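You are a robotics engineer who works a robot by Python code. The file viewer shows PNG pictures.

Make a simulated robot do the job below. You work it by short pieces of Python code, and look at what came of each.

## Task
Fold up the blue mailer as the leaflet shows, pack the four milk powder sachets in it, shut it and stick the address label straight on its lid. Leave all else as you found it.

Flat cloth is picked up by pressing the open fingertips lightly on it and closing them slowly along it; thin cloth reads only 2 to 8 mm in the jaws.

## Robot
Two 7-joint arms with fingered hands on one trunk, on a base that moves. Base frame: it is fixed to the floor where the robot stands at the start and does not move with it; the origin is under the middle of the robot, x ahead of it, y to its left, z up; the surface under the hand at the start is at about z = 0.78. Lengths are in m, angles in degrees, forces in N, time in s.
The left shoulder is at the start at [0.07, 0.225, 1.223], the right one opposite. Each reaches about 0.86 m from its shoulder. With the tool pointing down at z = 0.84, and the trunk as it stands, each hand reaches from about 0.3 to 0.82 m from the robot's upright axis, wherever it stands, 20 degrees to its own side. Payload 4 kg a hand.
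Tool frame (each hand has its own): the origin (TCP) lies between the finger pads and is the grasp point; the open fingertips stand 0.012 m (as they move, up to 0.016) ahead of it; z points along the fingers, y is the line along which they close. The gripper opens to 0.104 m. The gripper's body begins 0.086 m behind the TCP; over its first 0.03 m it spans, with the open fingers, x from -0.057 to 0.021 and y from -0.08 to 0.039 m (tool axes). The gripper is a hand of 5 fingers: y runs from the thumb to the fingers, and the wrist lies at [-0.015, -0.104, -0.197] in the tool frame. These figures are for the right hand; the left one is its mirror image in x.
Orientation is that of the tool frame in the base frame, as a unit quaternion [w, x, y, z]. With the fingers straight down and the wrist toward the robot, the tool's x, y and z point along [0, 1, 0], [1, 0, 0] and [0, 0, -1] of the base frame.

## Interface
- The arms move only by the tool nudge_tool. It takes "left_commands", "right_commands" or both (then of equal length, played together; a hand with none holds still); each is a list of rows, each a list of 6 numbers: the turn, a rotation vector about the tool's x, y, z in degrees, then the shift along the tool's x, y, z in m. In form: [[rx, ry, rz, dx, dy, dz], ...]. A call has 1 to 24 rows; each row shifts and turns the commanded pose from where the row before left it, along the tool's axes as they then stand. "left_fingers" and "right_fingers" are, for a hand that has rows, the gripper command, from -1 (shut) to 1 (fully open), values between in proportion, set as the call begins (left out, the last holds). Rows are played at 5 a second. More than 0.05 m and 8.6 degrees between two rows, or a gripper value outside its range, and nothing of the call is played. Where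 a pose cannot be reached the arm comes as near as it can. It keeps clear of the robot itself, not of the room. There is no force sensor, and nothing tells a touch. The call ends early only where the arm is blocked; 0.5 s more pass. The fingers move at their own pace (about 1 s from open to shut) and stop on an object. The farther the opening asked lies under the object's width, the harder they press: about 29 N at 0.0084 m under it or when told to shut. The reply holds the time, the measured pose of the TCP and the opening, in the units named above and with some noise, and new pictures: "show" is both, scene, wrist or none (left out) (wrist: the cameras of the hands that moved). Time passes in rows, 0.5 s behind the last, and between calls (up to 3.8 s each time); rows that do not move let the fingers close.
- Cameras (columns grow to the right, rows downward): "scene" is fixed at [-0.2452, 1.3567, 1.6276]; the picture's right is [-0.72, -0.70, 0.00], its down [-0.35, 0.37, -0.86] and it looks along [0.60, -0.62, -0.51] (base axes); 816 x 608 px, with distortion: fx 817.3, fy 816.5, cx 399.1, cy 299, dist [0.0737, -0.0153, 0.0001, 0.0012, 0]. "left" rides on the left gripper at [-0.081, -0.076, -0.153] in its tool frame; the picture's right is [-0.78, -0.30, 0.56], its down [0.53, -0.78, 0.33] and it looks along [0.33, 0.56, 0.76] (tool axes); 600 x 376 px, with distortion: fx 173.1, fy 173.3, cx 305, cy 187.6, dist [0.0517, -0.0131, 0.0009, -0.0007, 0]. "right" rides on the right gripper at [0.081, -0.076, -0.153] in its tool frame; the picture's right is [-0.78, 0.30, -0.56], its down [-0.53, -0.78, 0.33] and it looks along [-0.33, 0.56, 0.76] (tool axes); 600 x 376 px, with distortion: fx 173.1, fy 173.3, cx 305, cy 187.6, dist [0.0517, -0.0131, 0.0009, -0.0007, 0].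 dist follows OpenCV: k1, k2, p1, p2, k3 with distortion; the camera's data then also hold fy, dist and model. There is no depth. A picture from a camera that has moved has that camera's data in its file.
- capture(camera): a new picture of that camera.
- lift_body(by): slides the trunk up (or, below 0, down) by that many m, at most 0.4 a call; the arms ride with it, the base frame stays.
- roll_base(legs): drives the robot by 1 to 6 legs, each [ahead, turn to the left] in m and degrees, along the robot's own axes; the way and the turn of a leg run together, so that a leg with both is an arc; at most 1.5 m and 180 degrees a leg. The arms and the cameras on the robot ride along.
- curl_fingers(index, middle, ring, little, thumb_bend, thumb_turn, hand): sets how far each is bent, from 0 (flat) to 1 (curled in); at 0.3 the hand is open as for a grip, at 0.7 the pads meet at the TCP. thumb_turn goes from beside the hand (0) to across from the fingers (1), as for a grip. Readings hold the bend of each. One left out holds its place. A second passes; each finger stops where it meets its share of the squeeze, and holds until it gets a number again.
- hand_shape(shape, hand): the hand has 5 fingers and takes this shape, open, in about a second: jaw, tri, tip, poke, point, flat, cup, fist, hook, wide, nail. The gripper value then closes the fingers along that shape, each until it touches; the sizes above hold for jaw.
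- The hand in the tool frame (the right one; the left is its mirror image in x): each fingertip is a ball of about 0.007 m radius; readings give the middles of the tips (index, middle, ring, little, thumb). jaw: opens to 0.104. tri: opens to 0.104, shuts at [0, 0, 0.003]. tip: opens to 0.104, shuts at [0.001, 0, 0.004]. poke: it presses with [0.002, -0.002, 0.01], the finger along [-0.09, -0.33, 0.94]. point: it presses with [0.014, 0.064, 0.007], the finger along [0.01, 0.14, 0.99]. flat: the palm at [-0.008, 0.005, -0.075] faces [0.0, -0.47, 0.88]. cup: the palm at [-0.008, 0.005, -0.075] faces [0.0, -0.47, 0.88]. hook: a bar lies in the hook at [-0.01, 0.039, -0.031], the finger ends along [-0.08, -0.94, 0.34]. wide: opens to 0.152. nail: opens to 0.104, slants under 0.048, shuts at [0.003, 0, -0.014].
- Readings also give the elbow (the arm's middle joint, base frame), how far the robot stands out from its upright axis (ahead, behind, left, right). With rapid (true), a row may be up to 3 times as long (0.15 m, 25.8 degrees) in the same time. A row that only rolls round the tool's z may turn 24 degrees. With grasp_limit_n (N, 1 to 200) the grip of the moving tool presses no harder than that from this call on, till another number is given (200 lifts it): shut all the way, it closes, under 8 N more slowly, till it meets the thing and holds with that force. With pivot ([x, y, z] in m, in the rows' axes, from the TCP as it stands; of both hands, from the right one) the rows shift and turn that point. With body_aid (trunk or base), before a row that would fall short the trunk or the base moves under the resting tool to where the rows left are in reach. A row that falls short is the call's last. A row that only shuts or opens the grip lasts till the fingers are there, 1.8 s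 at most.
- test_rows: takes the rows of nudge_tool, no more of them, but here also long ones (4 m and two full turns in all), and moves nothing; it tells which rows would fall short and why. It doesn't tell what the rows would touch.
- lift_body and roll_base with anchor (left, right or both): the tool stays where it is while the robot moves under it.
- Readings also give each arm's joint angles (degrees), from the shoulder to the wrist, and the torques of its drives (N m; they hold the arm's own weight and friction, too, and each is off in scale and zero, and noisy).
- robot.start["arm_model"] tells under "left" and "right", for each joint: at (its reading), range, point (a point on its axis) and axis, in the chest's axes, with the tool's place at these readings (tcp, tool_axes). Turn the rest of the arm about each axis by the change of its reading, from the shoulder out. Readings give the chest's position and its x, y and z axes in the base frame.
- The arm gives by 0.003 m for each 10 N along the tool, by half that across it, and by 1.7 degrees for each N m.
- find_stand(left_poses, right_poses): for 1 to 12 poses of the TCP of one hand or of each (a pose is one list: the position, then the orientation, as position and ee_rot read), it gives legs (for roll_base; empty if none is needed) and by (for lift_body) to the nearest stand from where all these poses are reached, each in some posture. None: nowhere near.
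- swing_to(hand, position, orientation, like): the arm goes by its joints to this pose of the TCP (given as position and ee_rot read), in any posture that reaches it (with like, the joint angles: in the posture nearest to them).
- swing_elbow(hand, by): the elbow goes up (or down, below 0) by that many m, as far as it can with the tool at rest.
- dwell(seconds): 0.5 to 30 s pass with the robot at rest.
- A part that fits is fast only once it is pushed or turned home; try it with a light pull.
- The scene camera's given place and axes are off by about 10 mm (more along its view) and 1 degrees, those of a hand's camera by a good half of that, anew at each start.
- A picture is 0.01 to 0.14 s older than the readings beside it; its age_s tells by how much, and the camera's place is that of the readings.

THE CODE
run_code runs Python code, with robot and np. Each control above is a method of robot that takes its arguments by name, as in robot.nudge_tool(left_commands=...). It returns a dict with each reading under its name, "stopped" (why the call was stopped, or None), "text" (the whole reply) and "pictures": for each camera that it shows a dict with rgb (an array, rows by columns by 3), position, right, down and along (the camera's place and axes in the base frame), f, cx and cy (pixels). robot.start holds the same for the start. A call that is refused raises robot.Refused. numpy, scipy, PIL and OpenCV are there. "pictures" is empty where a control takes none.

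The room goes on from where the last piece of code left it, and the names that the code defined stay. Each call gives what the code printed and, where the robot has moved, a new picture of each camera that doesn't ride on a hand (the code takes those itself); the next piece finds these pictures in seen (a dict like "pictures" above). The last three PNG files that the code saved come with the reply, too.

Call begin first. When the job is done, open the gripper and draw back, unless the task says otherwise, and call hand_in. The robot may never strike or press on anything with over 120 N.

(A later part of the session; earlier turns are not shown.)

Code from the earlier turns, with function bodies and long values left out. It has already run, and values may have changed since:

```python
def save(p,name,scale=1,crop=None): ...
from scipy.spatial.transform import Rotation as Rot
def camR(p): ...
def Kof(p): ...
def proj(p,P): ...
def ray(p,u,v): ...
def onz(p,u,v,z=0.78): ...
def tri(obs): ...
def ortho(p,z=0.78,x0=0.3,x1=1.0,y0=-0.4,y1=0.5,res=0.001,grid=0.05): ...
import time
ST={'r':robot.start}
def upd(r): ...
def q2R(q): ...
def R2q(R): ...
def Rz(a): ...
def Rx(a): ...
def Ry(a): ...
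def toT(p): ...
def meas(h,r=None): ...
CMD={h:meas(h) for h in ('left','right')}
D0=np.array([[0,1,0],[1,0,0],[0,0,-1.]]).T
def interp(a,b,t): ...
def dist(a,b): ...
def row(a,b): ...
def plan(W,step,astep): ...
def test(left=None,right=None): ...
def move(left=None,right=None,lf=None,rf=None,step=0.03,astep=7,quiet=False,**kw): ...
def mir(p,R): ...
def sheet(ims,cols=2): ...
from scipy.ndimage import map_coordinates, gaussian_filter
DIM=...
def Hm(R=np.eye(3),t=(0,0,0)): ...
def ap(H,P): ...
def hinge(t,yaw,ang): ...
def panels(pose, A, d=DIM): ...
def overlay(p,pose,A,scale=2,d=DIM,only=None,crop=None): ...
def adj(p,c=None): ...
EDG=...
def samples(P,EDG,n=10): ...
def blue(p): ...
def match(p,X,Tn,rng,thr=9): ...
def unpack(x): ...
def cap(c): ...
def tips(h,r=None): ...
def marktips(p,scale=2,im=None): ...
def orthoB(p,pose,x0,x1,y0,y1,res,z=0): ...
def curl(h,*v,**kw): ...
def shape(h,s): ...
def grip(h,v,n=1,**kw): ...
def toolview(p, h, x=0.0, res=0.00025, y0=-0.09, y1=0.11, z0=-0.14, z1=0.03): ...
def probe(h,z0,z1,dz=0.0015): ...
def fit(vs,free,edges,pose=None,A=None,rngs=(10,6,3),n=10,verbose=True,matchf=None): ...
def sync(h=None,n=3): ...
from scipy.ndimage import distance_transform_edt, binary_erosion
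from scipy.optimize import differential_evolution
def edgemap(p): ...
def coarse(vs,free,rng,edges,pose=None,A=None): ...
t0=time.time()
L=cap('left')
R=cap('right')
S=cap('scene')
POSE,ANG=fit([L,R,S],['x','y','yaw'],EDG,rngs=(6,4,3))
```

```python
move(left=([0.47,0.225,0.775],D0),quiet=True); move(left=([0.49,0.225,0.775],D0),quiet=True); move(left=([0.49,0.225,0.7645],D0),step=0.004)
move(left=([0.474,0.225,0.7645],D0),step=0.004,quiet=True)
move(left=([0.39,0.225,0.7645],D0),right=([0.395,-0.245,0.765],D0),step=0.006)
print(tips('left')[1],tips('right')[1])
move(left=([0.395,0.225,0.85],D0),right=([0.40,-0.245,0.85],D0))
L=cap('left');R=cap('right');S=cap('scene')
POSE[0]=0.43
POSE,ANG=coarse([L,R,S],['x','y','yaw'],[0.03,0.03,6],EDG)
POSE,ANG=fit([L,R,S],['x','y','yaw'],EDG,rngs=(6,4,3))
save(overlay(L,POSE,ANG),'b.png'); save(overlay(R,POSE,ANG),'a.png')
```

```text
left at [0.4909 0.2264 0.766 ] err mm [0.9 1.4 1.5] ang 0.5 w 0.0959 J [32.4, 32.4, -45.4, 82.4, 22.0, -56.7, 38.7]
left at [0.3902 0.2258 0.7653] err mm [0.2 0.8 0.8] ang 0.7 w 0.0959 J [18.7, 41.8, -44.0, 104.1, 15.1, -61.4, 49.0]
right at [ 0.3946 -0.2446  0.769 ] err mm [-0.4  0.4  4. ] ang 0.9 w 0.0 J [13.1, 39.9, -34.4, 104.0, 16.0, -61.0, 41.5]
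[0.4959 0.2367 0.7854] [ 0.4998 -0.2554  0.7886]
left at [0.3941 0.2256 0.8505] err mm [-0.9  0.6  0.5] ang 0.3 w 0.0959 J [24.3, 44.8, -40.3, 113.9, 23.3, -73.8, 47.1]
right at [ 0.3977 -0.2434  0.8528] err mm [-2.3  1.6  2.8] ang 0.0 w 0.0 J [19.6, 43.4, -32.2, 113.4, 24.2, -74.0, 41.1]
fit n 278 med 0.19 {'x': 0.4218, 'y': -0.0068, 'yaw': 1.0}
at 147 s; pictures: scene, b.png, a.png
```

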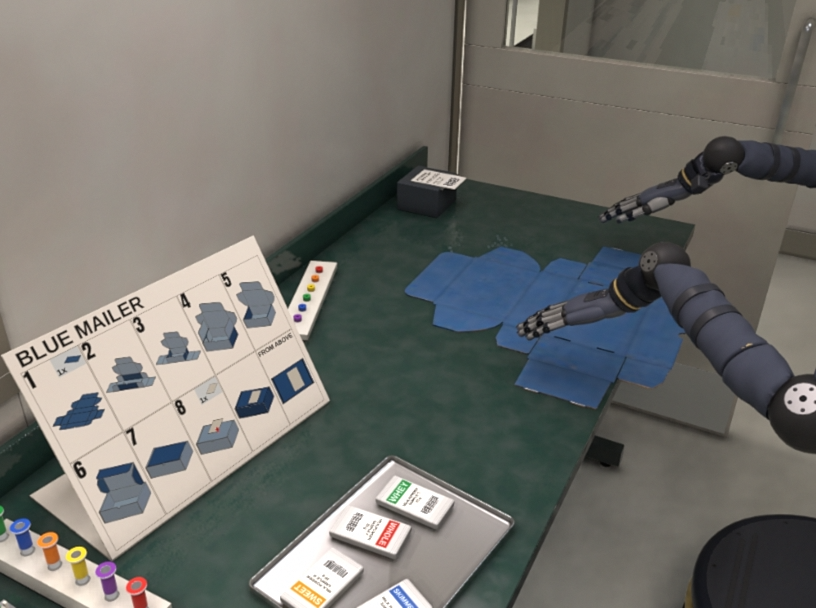

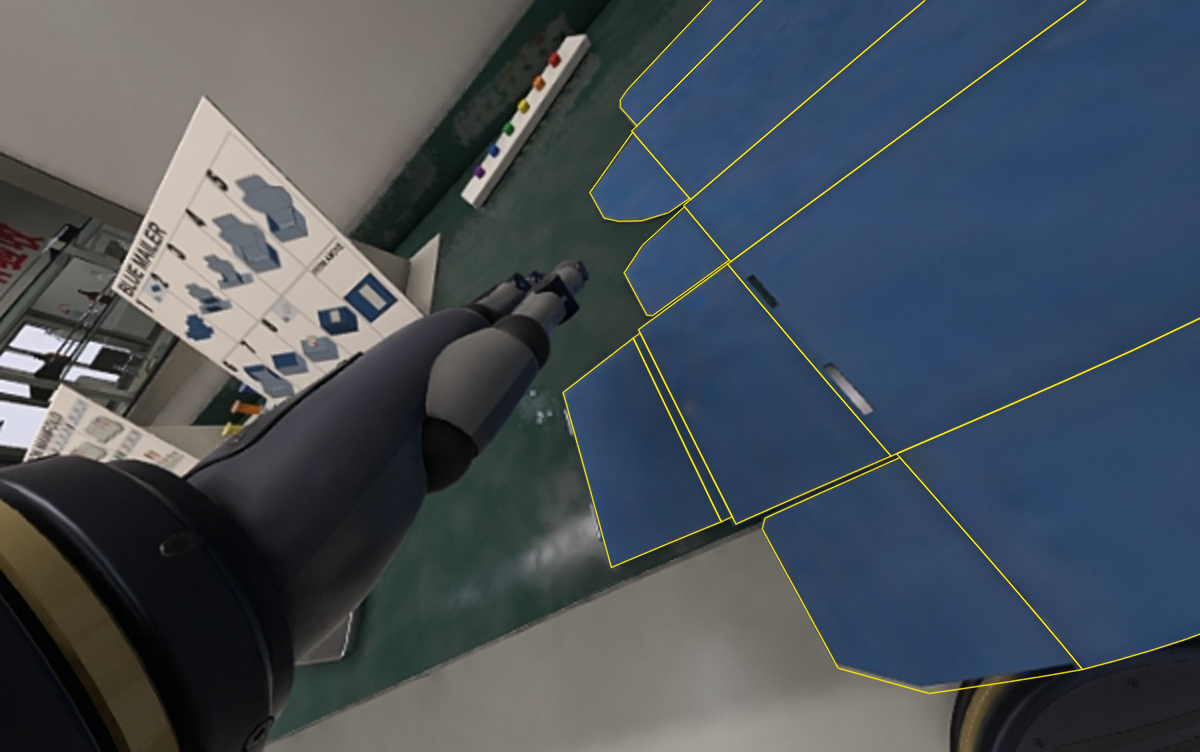

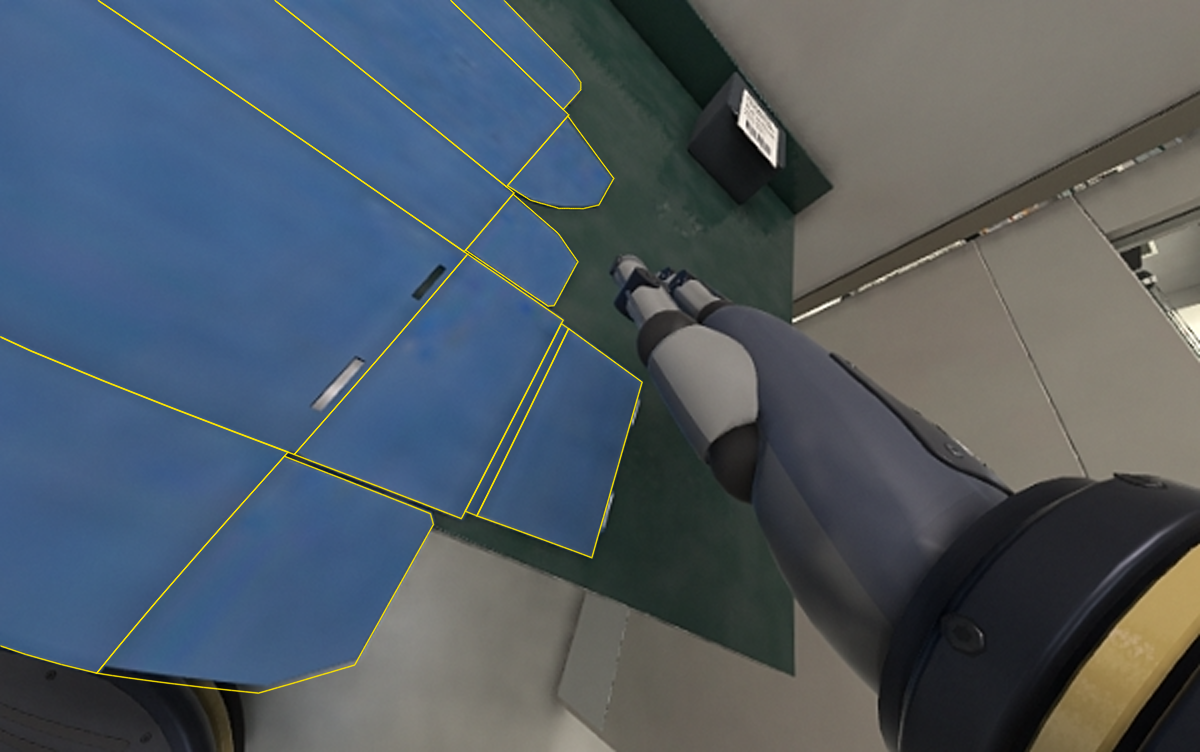

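```python
MCP=np.array([[0.011,0.033,-0.078],[-0.011,0.036,-0.076],[-0.033,0.033,-0.078],[-0.052,0.025,-0.083]])
def handS(h,ft=None):
    # spheres (centre in tool frame, radius, name)
    ft=np.array(ST['r'][h+'_fingertips'] if ft is None else ft,float)
    m=np.array([-1,1,1.]) if h=='left' else np.ones(3); ft=ft*m
    S=[]
    for i,nm in enumerate(['idx','mid','ring','lit']):
        a=MCP[i];b=ft[i];d=np.linalg.norm(b-a);u=(b-a)/d
        l1=0.045;l2=max(0.036,d-l1+1e-4) if d<0.075 else max(0.042,d-l1+1e-4)
        t=(l1*l1-l2*l2+d*d)/(2*d);hh=np.sqrt(max(l1*l1-t*t,0)); n=np.array([0,u[2],-u[1]]);n/=np.linalg.norm(n)
        pip=a+u*t+n*hh; v=(b-pip)/np.linalg.norm(b-pip); dip=pip+0.58*(b-pip)+np.array([0,v[2],-v[1]])*min(0.012,hh*0.35)
        for s in np.linspace(0,1,6): S.append((a+(pip-a)*s,0.009,nm+'1'))
        for s in (0.33,0.66,1): S.append((pip+(dip-pip)*s,0.0078,nm+'2'))
        S.append(((dip+b)/2,0.007,nm+'3')); S.append((b,0.007,nm+'T'))
    a=np.array([0.012,-0.027,-0.09]);b=ft[4];d=np.linalg.norm(b-a);u=(b-a)/d
    n=np.array([0.2,-1,-0.3]);n-=u*(n@u);n/=np.linalg.norm(n); hh=np.sqrt(max(0.098**2-d*d,0))*0.42
    p1=a+u*d*0.42+n*hh;p2=a+u*d*0.78+n*hh*0.95
    for s in np.linspace(0,1,4): S.append((a+(p1-a)*s,0.016-0.004*s,'th1'))
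    for s in (0.33,0.66,1): S.append((p1+(p2-p1)*s,0.0088,'th2'))
    S.append(((p2+b)/2,0.007,'th3')); S.append((b,0.007,'thT'))
    for x in (0.009,-0.015,-0.042):
        for s in np.linspace(0,1,5): S.append((np.array([x*(0.8+0.2*s),-0.04+0.064*s,-0.115+0.033*s]),0.016-0.003*s,'palm'))
    S+=[(np.array([-0.015,-0.055,-0.131]),0.036,'cuff'),(np.array([-0.015,-0.075,-0.158]),0.04,'cuff'),(np.array([-0.015,-0.104,-0.197]),0.047,'wrist'),(np.array([0.088,-0.084,-0.163]),0.026,'cam'),(np.array([0.045,-0.084,-0.163]),0.012,'cam')]
    return np.array([s[0] for s in S])*m,np.array([s[1] for s in S]),[s[2] for s in S]
def polydist(H,poly,X):
    q=(X-H[:3,3])@H[:3,:3]; poly=np.array(poly); a=poly; b=np.roll(poly,-1,0); e=b-a
    w=q[:,None,:2]-a[None]; t=np.clip((w*e).sum(2)/(e*e).sum(1),0,1); d2=np.linalg.norm(w-t[...,None]*e,axis=2).min(1)
    cr=((a[None,:,1]>q[:,None,1])!=(b[None,:,1]>q[:,None,1]))&(q[:,None,0]<a[None,:,0]+(q[:,None,1]-a[None,:,1])*e[None,:,0]/np.where(e[:,1]==0,1e-12,e[:,1])[None])
    d2[cr.sum(1)%2==1]=0
    return np.hypot(d2,q[:,2])
def clear(h,pose,A=None,ft=None,other=None,thr=0.012,box=None,skip=()):
    C_,r_,nm=handS(h,ft); X=pose[0]+C_@pose[1].T; out={}
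    for k,(H,poly) in panels(POSE if box is None else box,ANG if A is None else A).items():
        if k in skip: continue
        d=polydist(H,poly,X)-r_-0.001; i=d.argmin()
        if d[i]<thr: out[k]=(nm[i],round(float(d[i])*1000))
    d=np.hypot(np.clip(0.339-X[:,0],0,None),np.clip(X[:,2]-0.78,0,None))-r_; i=d.argmin()
    if d[i]<thr: out['table']=(nm[i],round(float(d[i])*1000))
    if other is not None:
        oh='left' if h=='right' else 'right'; op,oft=other if len(other[0])==2 else (other,None)
        C2,r2,n2=handS(oh,oft); X2=op[0]+C2@op[1].T
        D=np.linalg.norm(X[:,None]-X2[None],axis=2)-r_[:,None]-r2[None]; i,j=np.unravel_index(D.argmin(),D.shape)
        if D[i,j]<0.025: out['hand']=(nm[i],n2[j],round(float(D[i,j])*1000))
    return out
def at(h,X,R,f=1,ft=None):
    # tool pose that puts fingertip f (or tool point f) at X
    o=np.array(ST['r'][h+'_fingertips'] if ft is None else ft)[f] if np.isscalar(f) else np.array(f)
    return (np.array(X,float)-R@o,R)
def HB_(pose=None):
    pose=POSE if pose is None else pose; return Hm(Rz(pose[3]),pose[:3])
def B(*v): return ap(HB_(),[v])[0]
def onp(nm,x,y,z=0,**kw):
    A=dict(ANG);A.update(kw); return ap(panels(POSE,A)[nm][0],[(x,y,z)])[0]
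def O(yaw=0,pitch=0,roll=0): return Rz(yaw)@Ry(-pitch)@Rx(roll)@D0
hold=at('left',B(0.035,0.03,0.007),O(-70,-5))
print('hold',hold[0],clear('left',hold,dict(ANG,F=100)))
test(left=hold)
W=[]
for a,pt in [(-10,38),(0,38),(20,38),(45,32),(70,25),(90,20),(110,15),(125,10)]:
    w=at('right',onp('F',0.058,0.05,-0.009,F=a),O(15,pt)); W.append(w); print(a,w[0],clear('right',w,dict(ANG,F=max(a,0)),other=hold))
test(right=W)
```

```text
hold [0.4096 0.1208 0.7795] {'bot': ('midT', -1), 'table': ('midT', 2)}
every row is in reach
left fingertips at the last pose, as now bent (base frame): [[0.409, 0.142, 0.795], [0.433, 0.148, 0.788], [0.445, 0.167, 0.794], [0.452, 0.197, 0.808], [0.364, 0.157, 0.821]]
-10 [ 0.2172 -0.0671  0.6839] {'F': ('ring2', 1), 'EFR': ('lit2', 11)}
0 [ 0.2148 -0.0672  0.6939] {'F': ('ring2', -9), 'EFR': ('lit2', 9)}
20 [ 0.2152 -0.0672  0.7142] {'F': ('ring2', -1)}
45 [ 0.2178 -0.069   0.7455] {'F': ('midT', 1)}
70 [ 0.229  -0.0708  0.7725] {'F': ('midT', 1)}
90 [ 0.2435 -0.0717  0.787 ] {'F': ('midT', 1)}
110 [ 0.2598 -0.0725  0.7949] {'F': ('midT', 1)}
125 [ 0.2709 -0.0731  0.7986] {'F': ('midT', 1)}
every row is in reach
right fingertips at the last pose, as now bent (base frame): [[0.351, 0.061, 0.84], [0.371, 0.046, 0.836], [0.375, 0.023, 0.84], [0.365, -0.009, 0.844], [0.299, 0.062, 0.855]]
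at 147 s; pictures: scene
```

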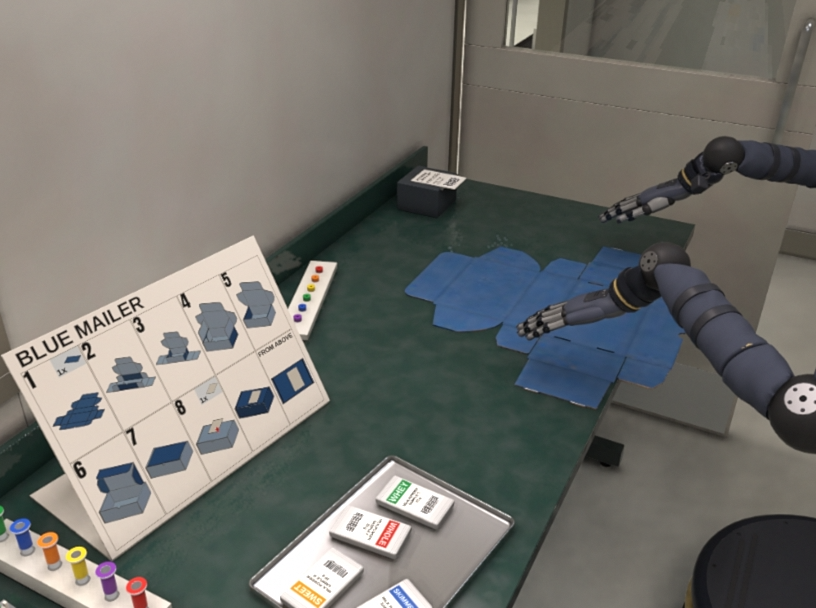

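```python
move(left=(hold[0]+[0,0,0.05],hold[1]),right=(W[0][0]+[-0.045,-0.03,0.13],W[0][1]))
move(left=(hold[0]+[0,0,0.006],hold[1]),right=(W[0][0]+[-0.045,0,-0.005],W[0][1]),step=0.02)
move(left=(hold[0]+[0,0,-0.007],hold[1]),step=0.004)
move(right=(W[0][0]+[0,0,-0.005],W[0][1]),step=0.015)
move(right=W[:4],step=0.008,astep=3)
def look(A=None,crop=(380,190,760,420)):
    global L,R,S
    L=cap('left');R=cap('right');S=cap('scene'); A=A or ANG
    save(np.vstack([overlay(L,POSE,A),overlay(R,POSE,A)]),'a.png'); save(overlay(S,POSE,A,3,crop=crop),'b.png')
look(dict(ANG,F=45))
```

```text
left at [0.4087 0.121  0.8289] err mm [-0.9  0.2 -0.6] ang 0.2 w 0.0959 J [44.0, 35.1, -55.1, 89.9, 69.6, -65.2, -31.2]
right at [ 0.1692 -0.0967  0.8144] err mm [-3.   0.4  0.5] ang 0.2 w 0.0 J [-39.9, 31.4, -37.2, 126.5, -85.7, -32.5, 89.7]
left at [0.4112 0.1204 0.7849] err mm [ 1.6 -0.5 -0.6] ang 0.3 w 0.0959 J [41.9, 33.6, -57.4, 84.4, 69.2, -60.0, -35.0]
right at [ 0.1699 -0.0655  0.6809] err mm [-2.3  1.6  2. ] ang 0.3 w 0.0 J [-26.0, 24.1, -47.9, 95.2, -107.7, -39.7, 118.2]
left at [0.4098 0.1204 0.7731] err mm [ 0.2 -0.5  0.6] ang 0.7 w 0.0959 J [40.9, 33.1, -57.3, 82.8, 69.5, -58.3, -36.8]
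right at [ 0.2168 -0.0673  0.6797] err mm [-0.4 -0.1  0.8] ang 0.3 w 0.0 J [-21.4, 22.6, -45.3, 94.1, -103.0, -34.7, 115.3]
right at [ 0.2129 -0.0696  0.7458] err mm [-4.9 -0.6  0.3] ang 0.3 w 0.0 J [-29.7, 20.9, -36.1, 113.5, -69.4, -27.2, 74.7]
at 157 s; pictures: scene, a.png, b.png
```

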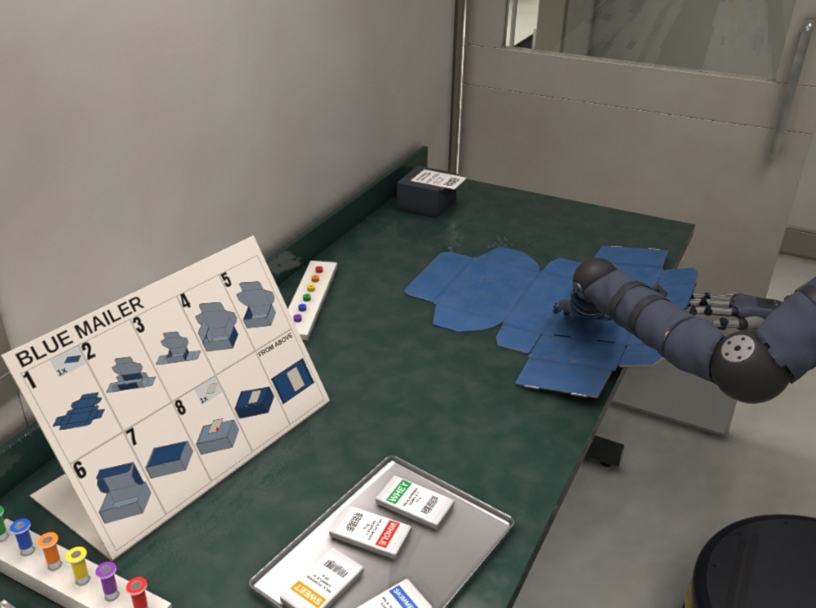

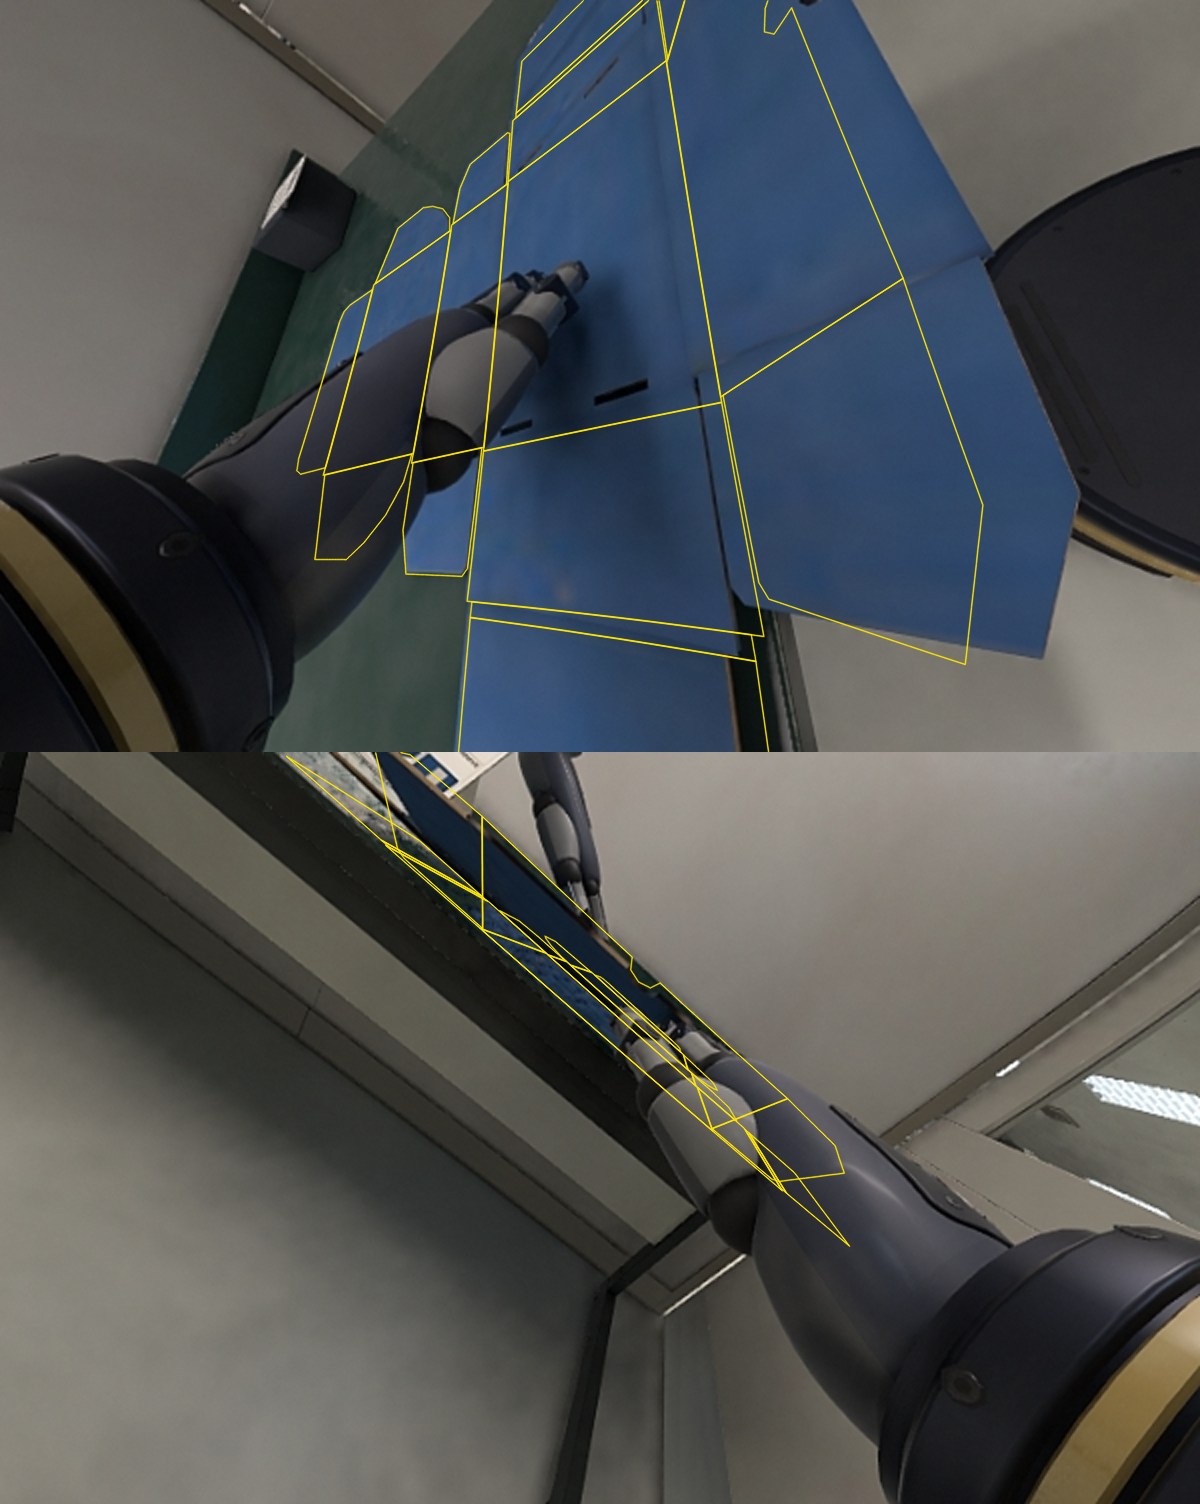

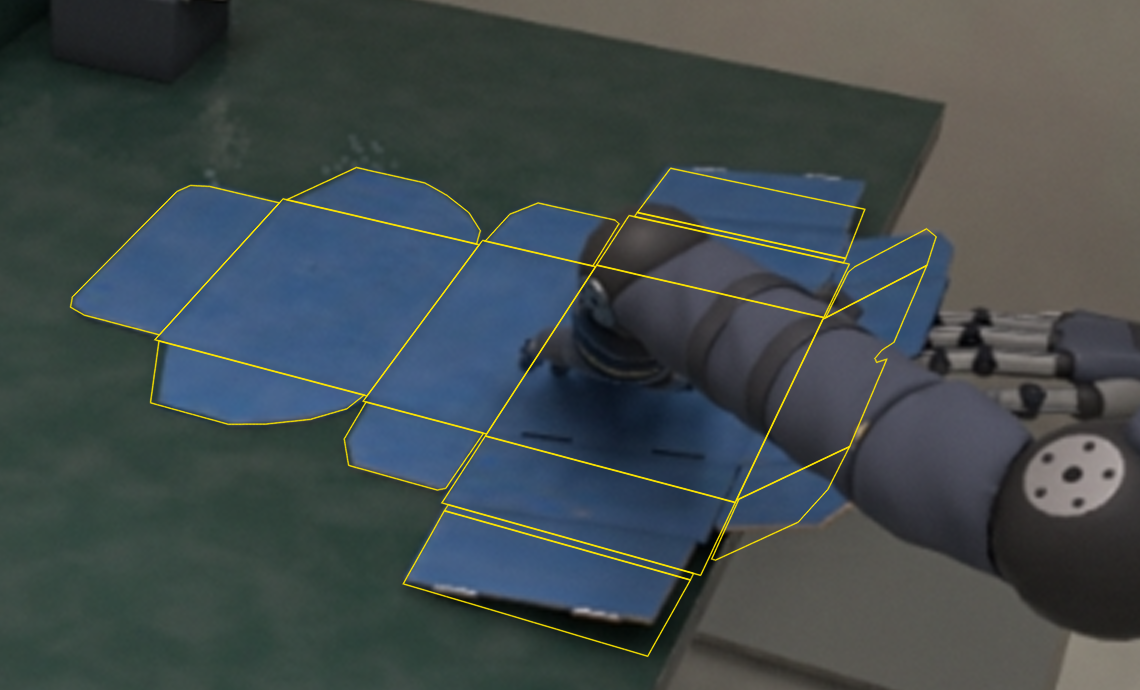

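```python
print(ST['r']['left_fingertips'],tips('left'),ST['r']['left_joint torques'],meas('left')[0]-CMD['left'][0])
print(ST['r']['right_fingertips'],tips('right'),ST['r']['right_joint torques'])
def tilted(t,Fa):
    R_=Rz(POSE[3])@Ry(t); piv=B(DIM['a'],0,0); c=piv-R_@np.array([DIM['a'],0,0])
    return np.r_[c,POSE[3],t,0],dict(ANG,F=Fa,B=t)
E2=[('F',1),('F',6),('EFL',2),('EFL',3),('EFL',4),('EFR',2),('EFR',4),('IL',1),('IL',2),('IL',0),('IR',1)]
Ds=[edgemap(p) for p in (L,S)]; best=[]
for t in np.arange(0,16,1.):
    for Fa in np.arange(0,50,2.):
        X,_=samples(panels(*tilted(t,Fa)),E2,6); c=0
        for p,D in zip((L,S),Ds):
            uv=proj(p,X); c+=np.minimum(map_coordinates(D,[uv[:,1],uv[:,0]],order=1,cval=8),8).sum()
        best.append((c,t,Fa))
best.sort(); print(best[:4]); _,t,Fa=best[0]
save(overlay(L,*tilted(t,Fa)),'a.png'); save(R,'b.png',4,(150,0,400,180))
```

```text
[[-0.0119, 0.0975, -0.025], [0.0112, 0.107, -0.0213], [0.0317, 0.0969, -0.0239], [0.055, 0.0759, -0.0366], [-0.0405, 0.0563, -0.0473]] [[0.4355 0.0231 0.7987]
 [0.4604 0.0223 0.7948]
 [0.4762 0.0387 0.7981]
 [0.4909 0.0658 0.8121]
 [0.3945 0.0507 0.8226]] [8.37, 4.16, 2.62, 1.81, -0.65, -0.95, -0.07] [ 0.0032 -0.001   0.0061]
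[[0.0125, 0.0968, -0.0247], [-0.0116, 0.1052, -0.0184], [-0.0334, 0.0982, -0.0241], [-0.0538, 0.0709, -0.0293], [0.04, 0.056, -0.0472]] [[ 0.2766 -0.0398  0.8179]
 [ 0.2928 -0.0605  0.817 ]
 [ 0.2897 -0.0839  0.8182]
 [ 0.2698 -0.1102  0.8082]
 [ 0.2246 -0.025   0.8154]] [1.47, 0.32, 0.77, 9.12, -0.94, 0.46, -0.04]
[(np.float64(569.3357205042073), np.float64(6.0), np.float64(24.0)), (np.float64(573.1897105033728), np.float64(6.0), np.float64(26.0)), (np.float64(576.3121242314141), np.float64(5.0), np.float64(26.0)), (np.float64(576.9636131511126), np.float64(7.0), np.float64(26.0))]
at 157 s; pictures: a.png, b.png
```

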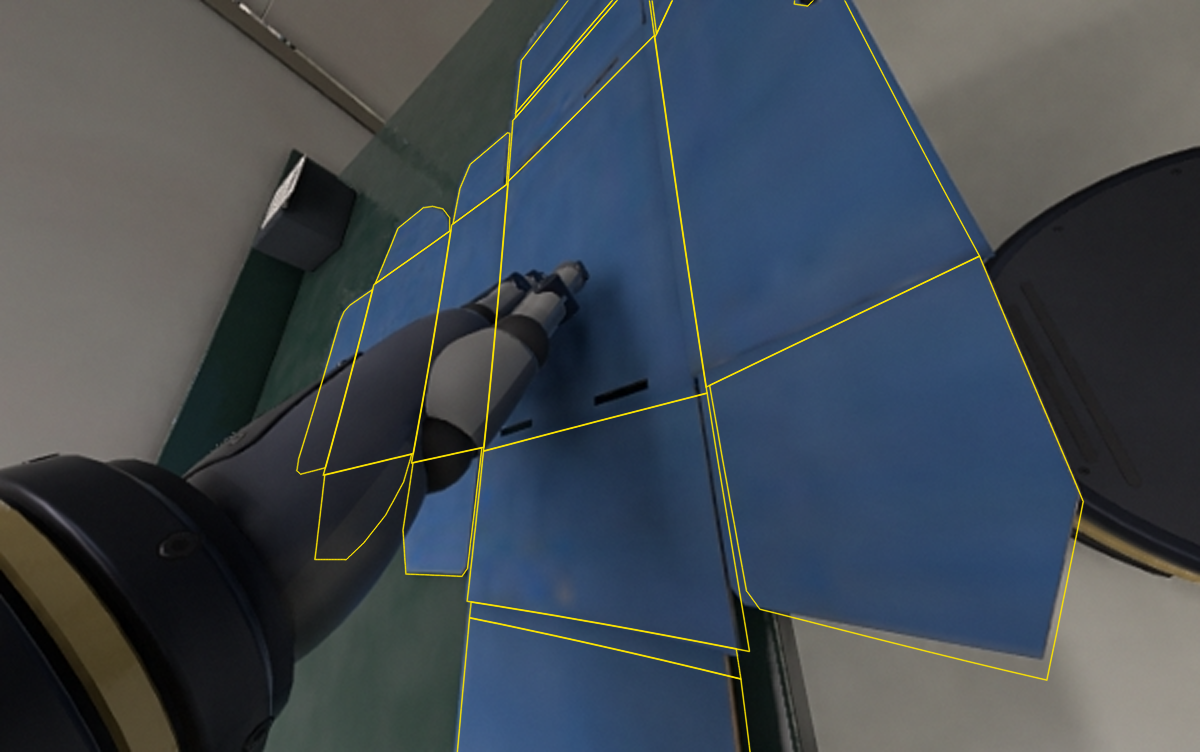

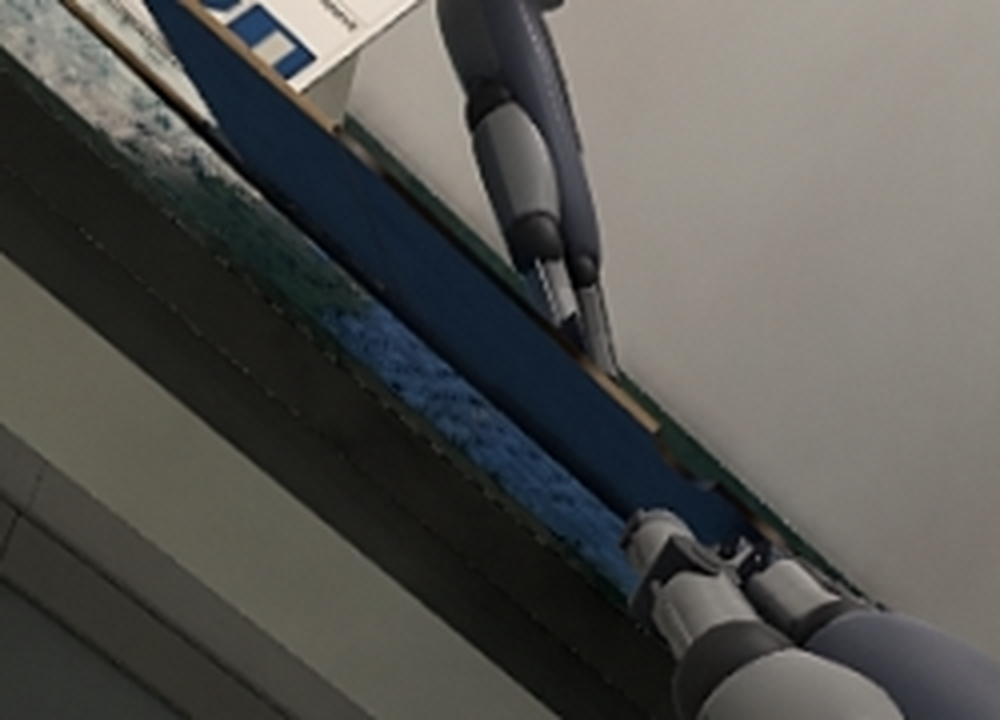

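```python
move(left=(CMD['left'][0]+[0,0,-0.002],None),quiet=True)
move(right=W[4:7],step=0.008,astep=3)
print(tips('right')[1],ST['r']['left_joint torques'])
look(dict(ANG,F=110)); La,Ra,Sa=L,R,S
save(np.vstack([overlay(La,POSE,dict(ANG,F=110)),overlay(Ra,POSE,dict(ANG,F=110))]),'c.png')
move(right=(CMD['right'][0]+[-0.10,0,0.02],None),step=0.01)
look(dict(ANG,F=70))
```

```text
right at [ 0.2534 -0.0724  0.7917] err mm [-6.4  0.1 -3.2] ang 0.5 w 0.0 J [-10.2, 26.6, -42.9, 126.1, -20.1, -58.5, 42.2]
[ 0.3503 -0.0589  0.836 ] [1.23, 5.33, -3.01, 0.62, -0.93, -3.83, -0.55]
right at [ 0.1589 -0.0704  0.816 ] err mm [-0.9  2.   1.1] ang 0.3 w 0.0 J [-26.4, 29.2, -47.2, 137.2, -36.7, -58.9, 46.2]
at 162 s; pictures: scene, c.png, a.png, b.png
```

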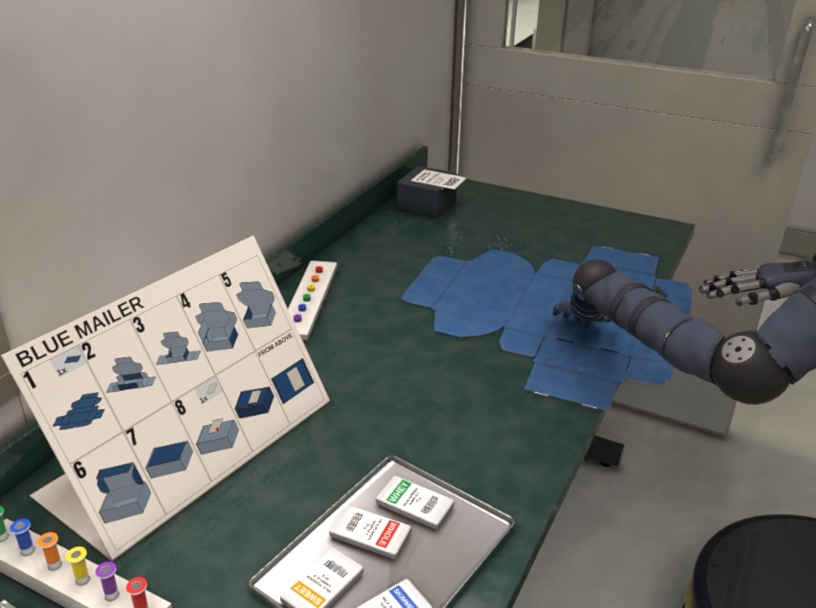

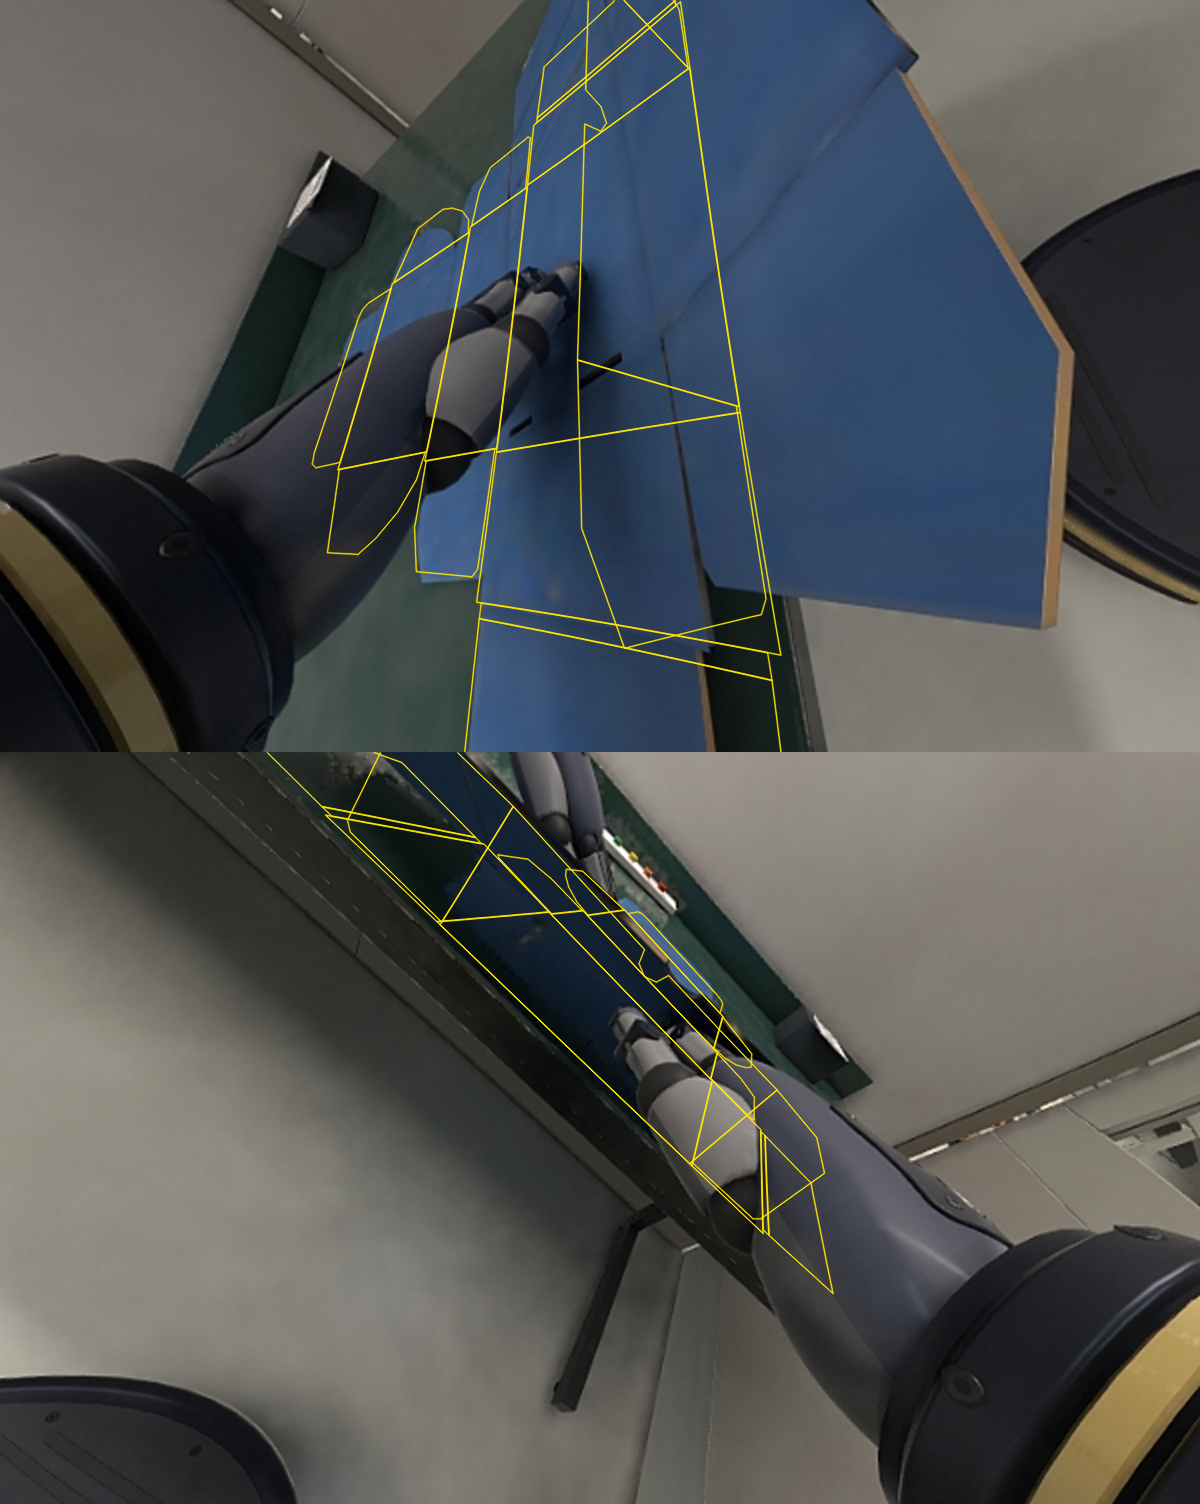

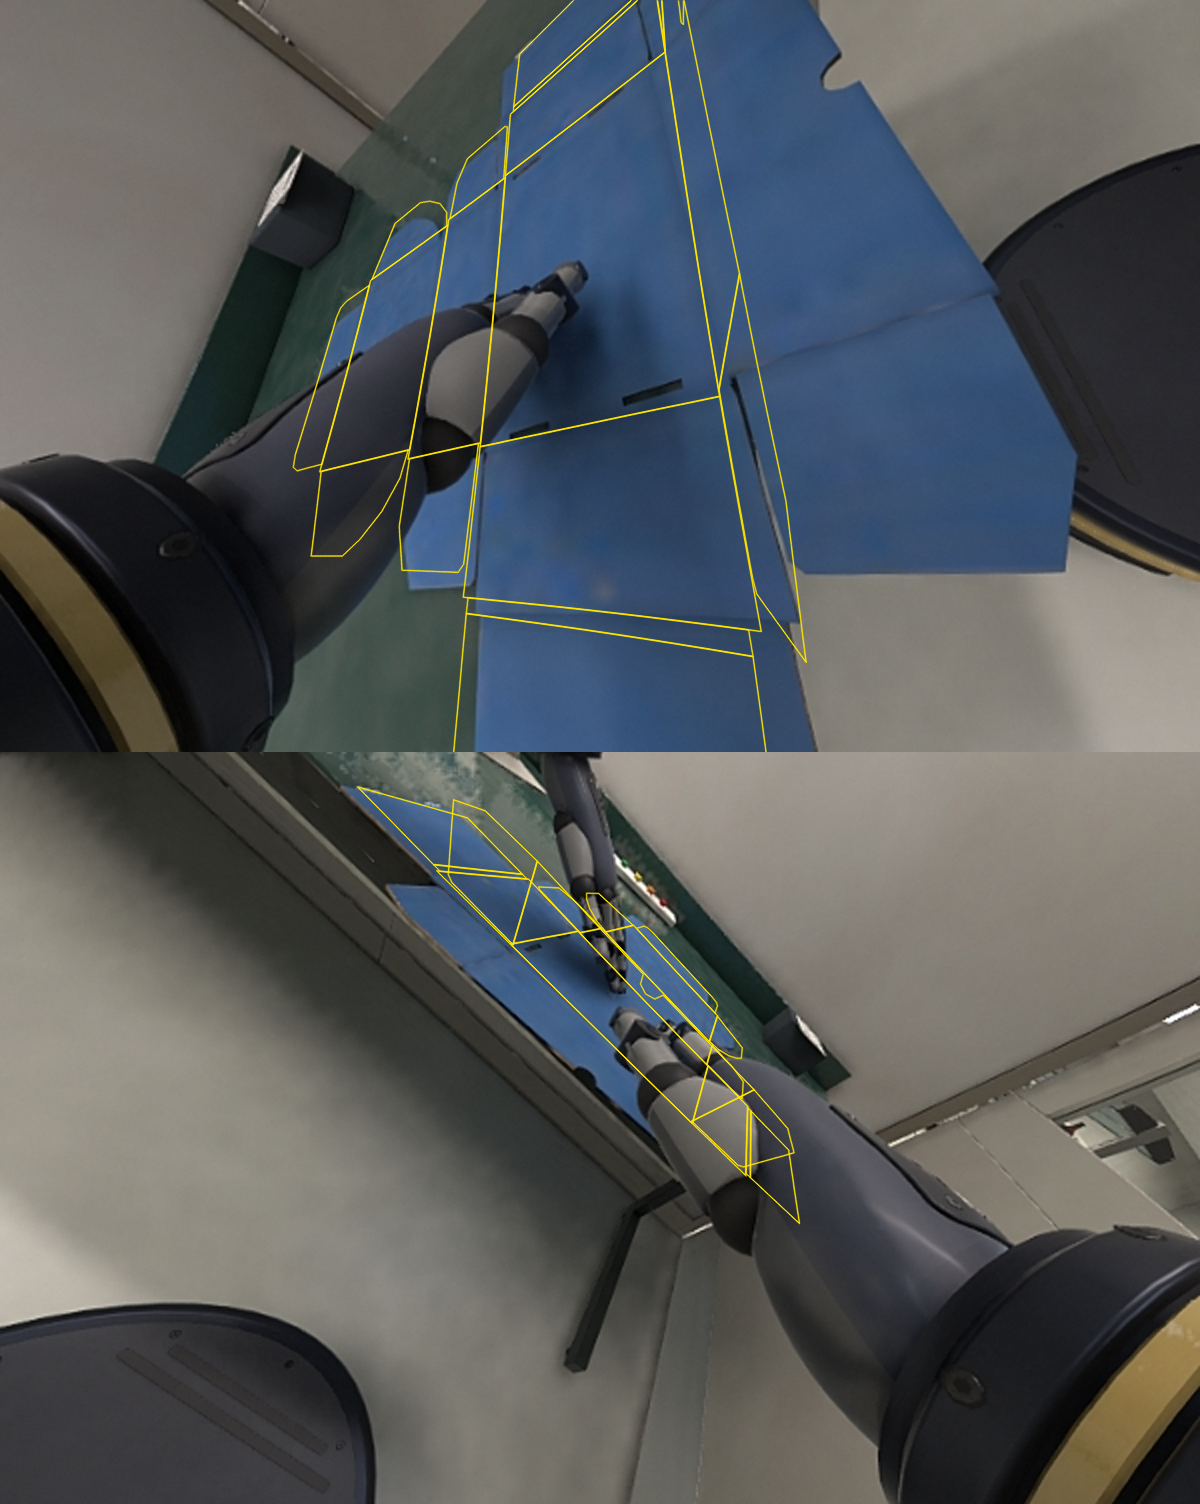

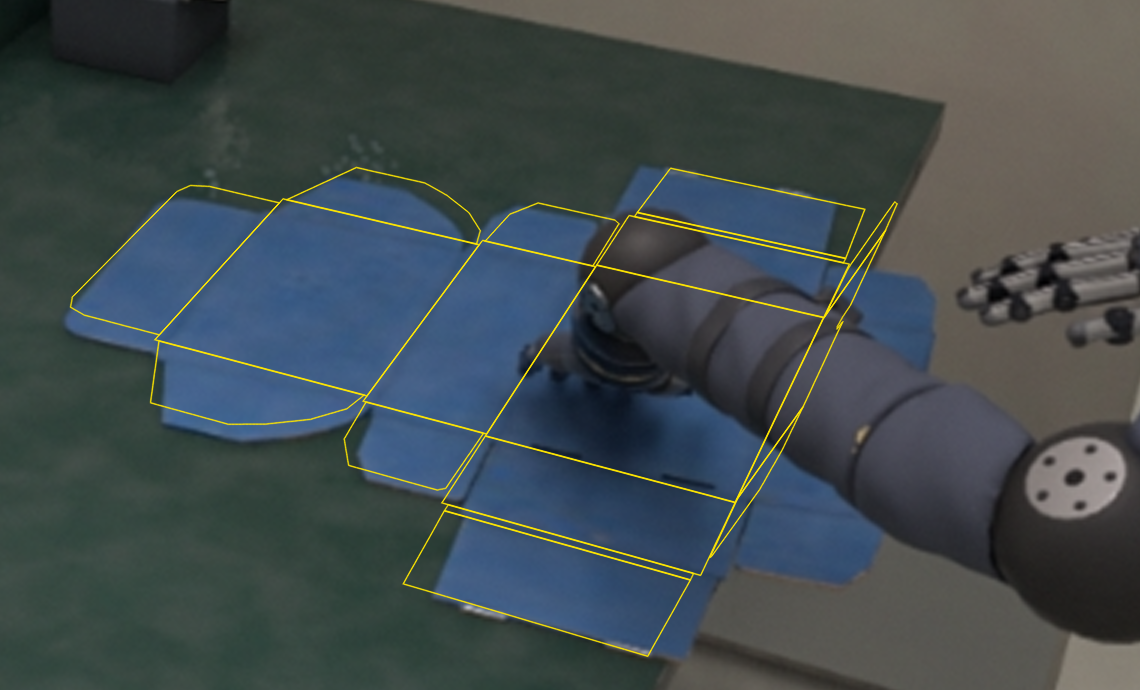

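```python
move(left=(CMD['left'][0]+[0,0,0.07],None))
shape('left','jaw'); grip('left',1,2)
move(left=([0.42,0.06,0.87],O(-80,0)))
L=cap('left');R=cap('right');S=cap('scene')
POSE,ANG=coarse([L,S],['x','y','yaw'],[0.02,0.02,8],EDG)
POSE,ANG=fit([L,S],['x','y','yaw','F'],EDG,rngs=(6,4,3))
yaw=POSE[3]
hold=(B(-0.040,0.035,0.011),O(-88+yaw,0))
print('hold',hold[0],clear('left',hold,dict(ANG,F=95)))
test(left=hold)
W=[]
for a,pt in [(-12,42),(0,42),(15,42),(30,38),(45,34),(60,30),(75,25),(90,20),(97,20)]:
    w=at('right',onp('F',0.064,0.04,-0.009,F=a),O(yaw+5,pt)); W.append(w); print(a,w[0],clear('right',w,dict(ANG,F=max(a,0)),other=hold))
test(right=W)
look()
```

```text
left at [0.4093 0.122  0.8381] err mm [-0.3  1.1 -2.4] ang 0.4 w 0.0002 J [45.1, 35.8, -55.5, 91.0, 70.2, -65.7, -30.0]
left at [0.4222 0.06   0.8676] err mm [ 2.2  0.  -2.4] ang 0.4 w 0.1016 J [49.5, 27.9, -55.4, 85.3, 76.0, -68.3, -39.0]
fit n 227 med 0.25 {'x': 0.4225, 'y': -0.0063, 'yaw': 5.0, 'F': 5.3}
hold [0.3796 0.0251 0.793 ] {'bot': ('midT', -1), 'F': ('th1', 5), 'table': ('midT', 2)}
every row is in reach
left fingertips at the last pose, as now bent (base frame): [[0.376, 0.072, 0.789], [0.392, 0.078, 0.788], [0.408, 0.085, 0.792], [0.419, 0.095, 0.809], [0.336, 0.183, 0.79]]
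-12 [ 0.2213 -0.0583  0.6747] {'F': ('ring2', 8)}
0 [ 0.218  -0.0586  0.6878] {'F': ('ring3', -1)}
15 [ 0.2178 -0.0586  0.7047] {'F': ('midT', 1)}
30 [ 0.2164 -0.0593  0.7258] {'F': ('midT', 1)}
45 [ 0.2193 -0.0595  0.7457] {'F': ('midT', 1)}
60 [ 0.2261 -0.0593  0.7633] {'F': ('midT', 1)}
75 [ 0.2349 -0.0591  0.7793] {'F': ('midT', 1)}
90 [ 0.2461 -0.0585  0.7918] {'F': ('midT', 1)}
97 [ 0.2539 -0.0578  0.7924] {'F': ('midT', 1), 'hand': ('midT', 'idx1', 24)}
every row is in reach
right fingertips at the last pose, as now bent (base frame): [[0.328, 0.061, 0.849], [0.347, 0.045, 0.846], [0.348, 0.021, 0.848], [0.334, -0.01, 0.848], [0.274, 0.066, 0.856]]
at 166 s; pictures: scene, a.png, b.png
```

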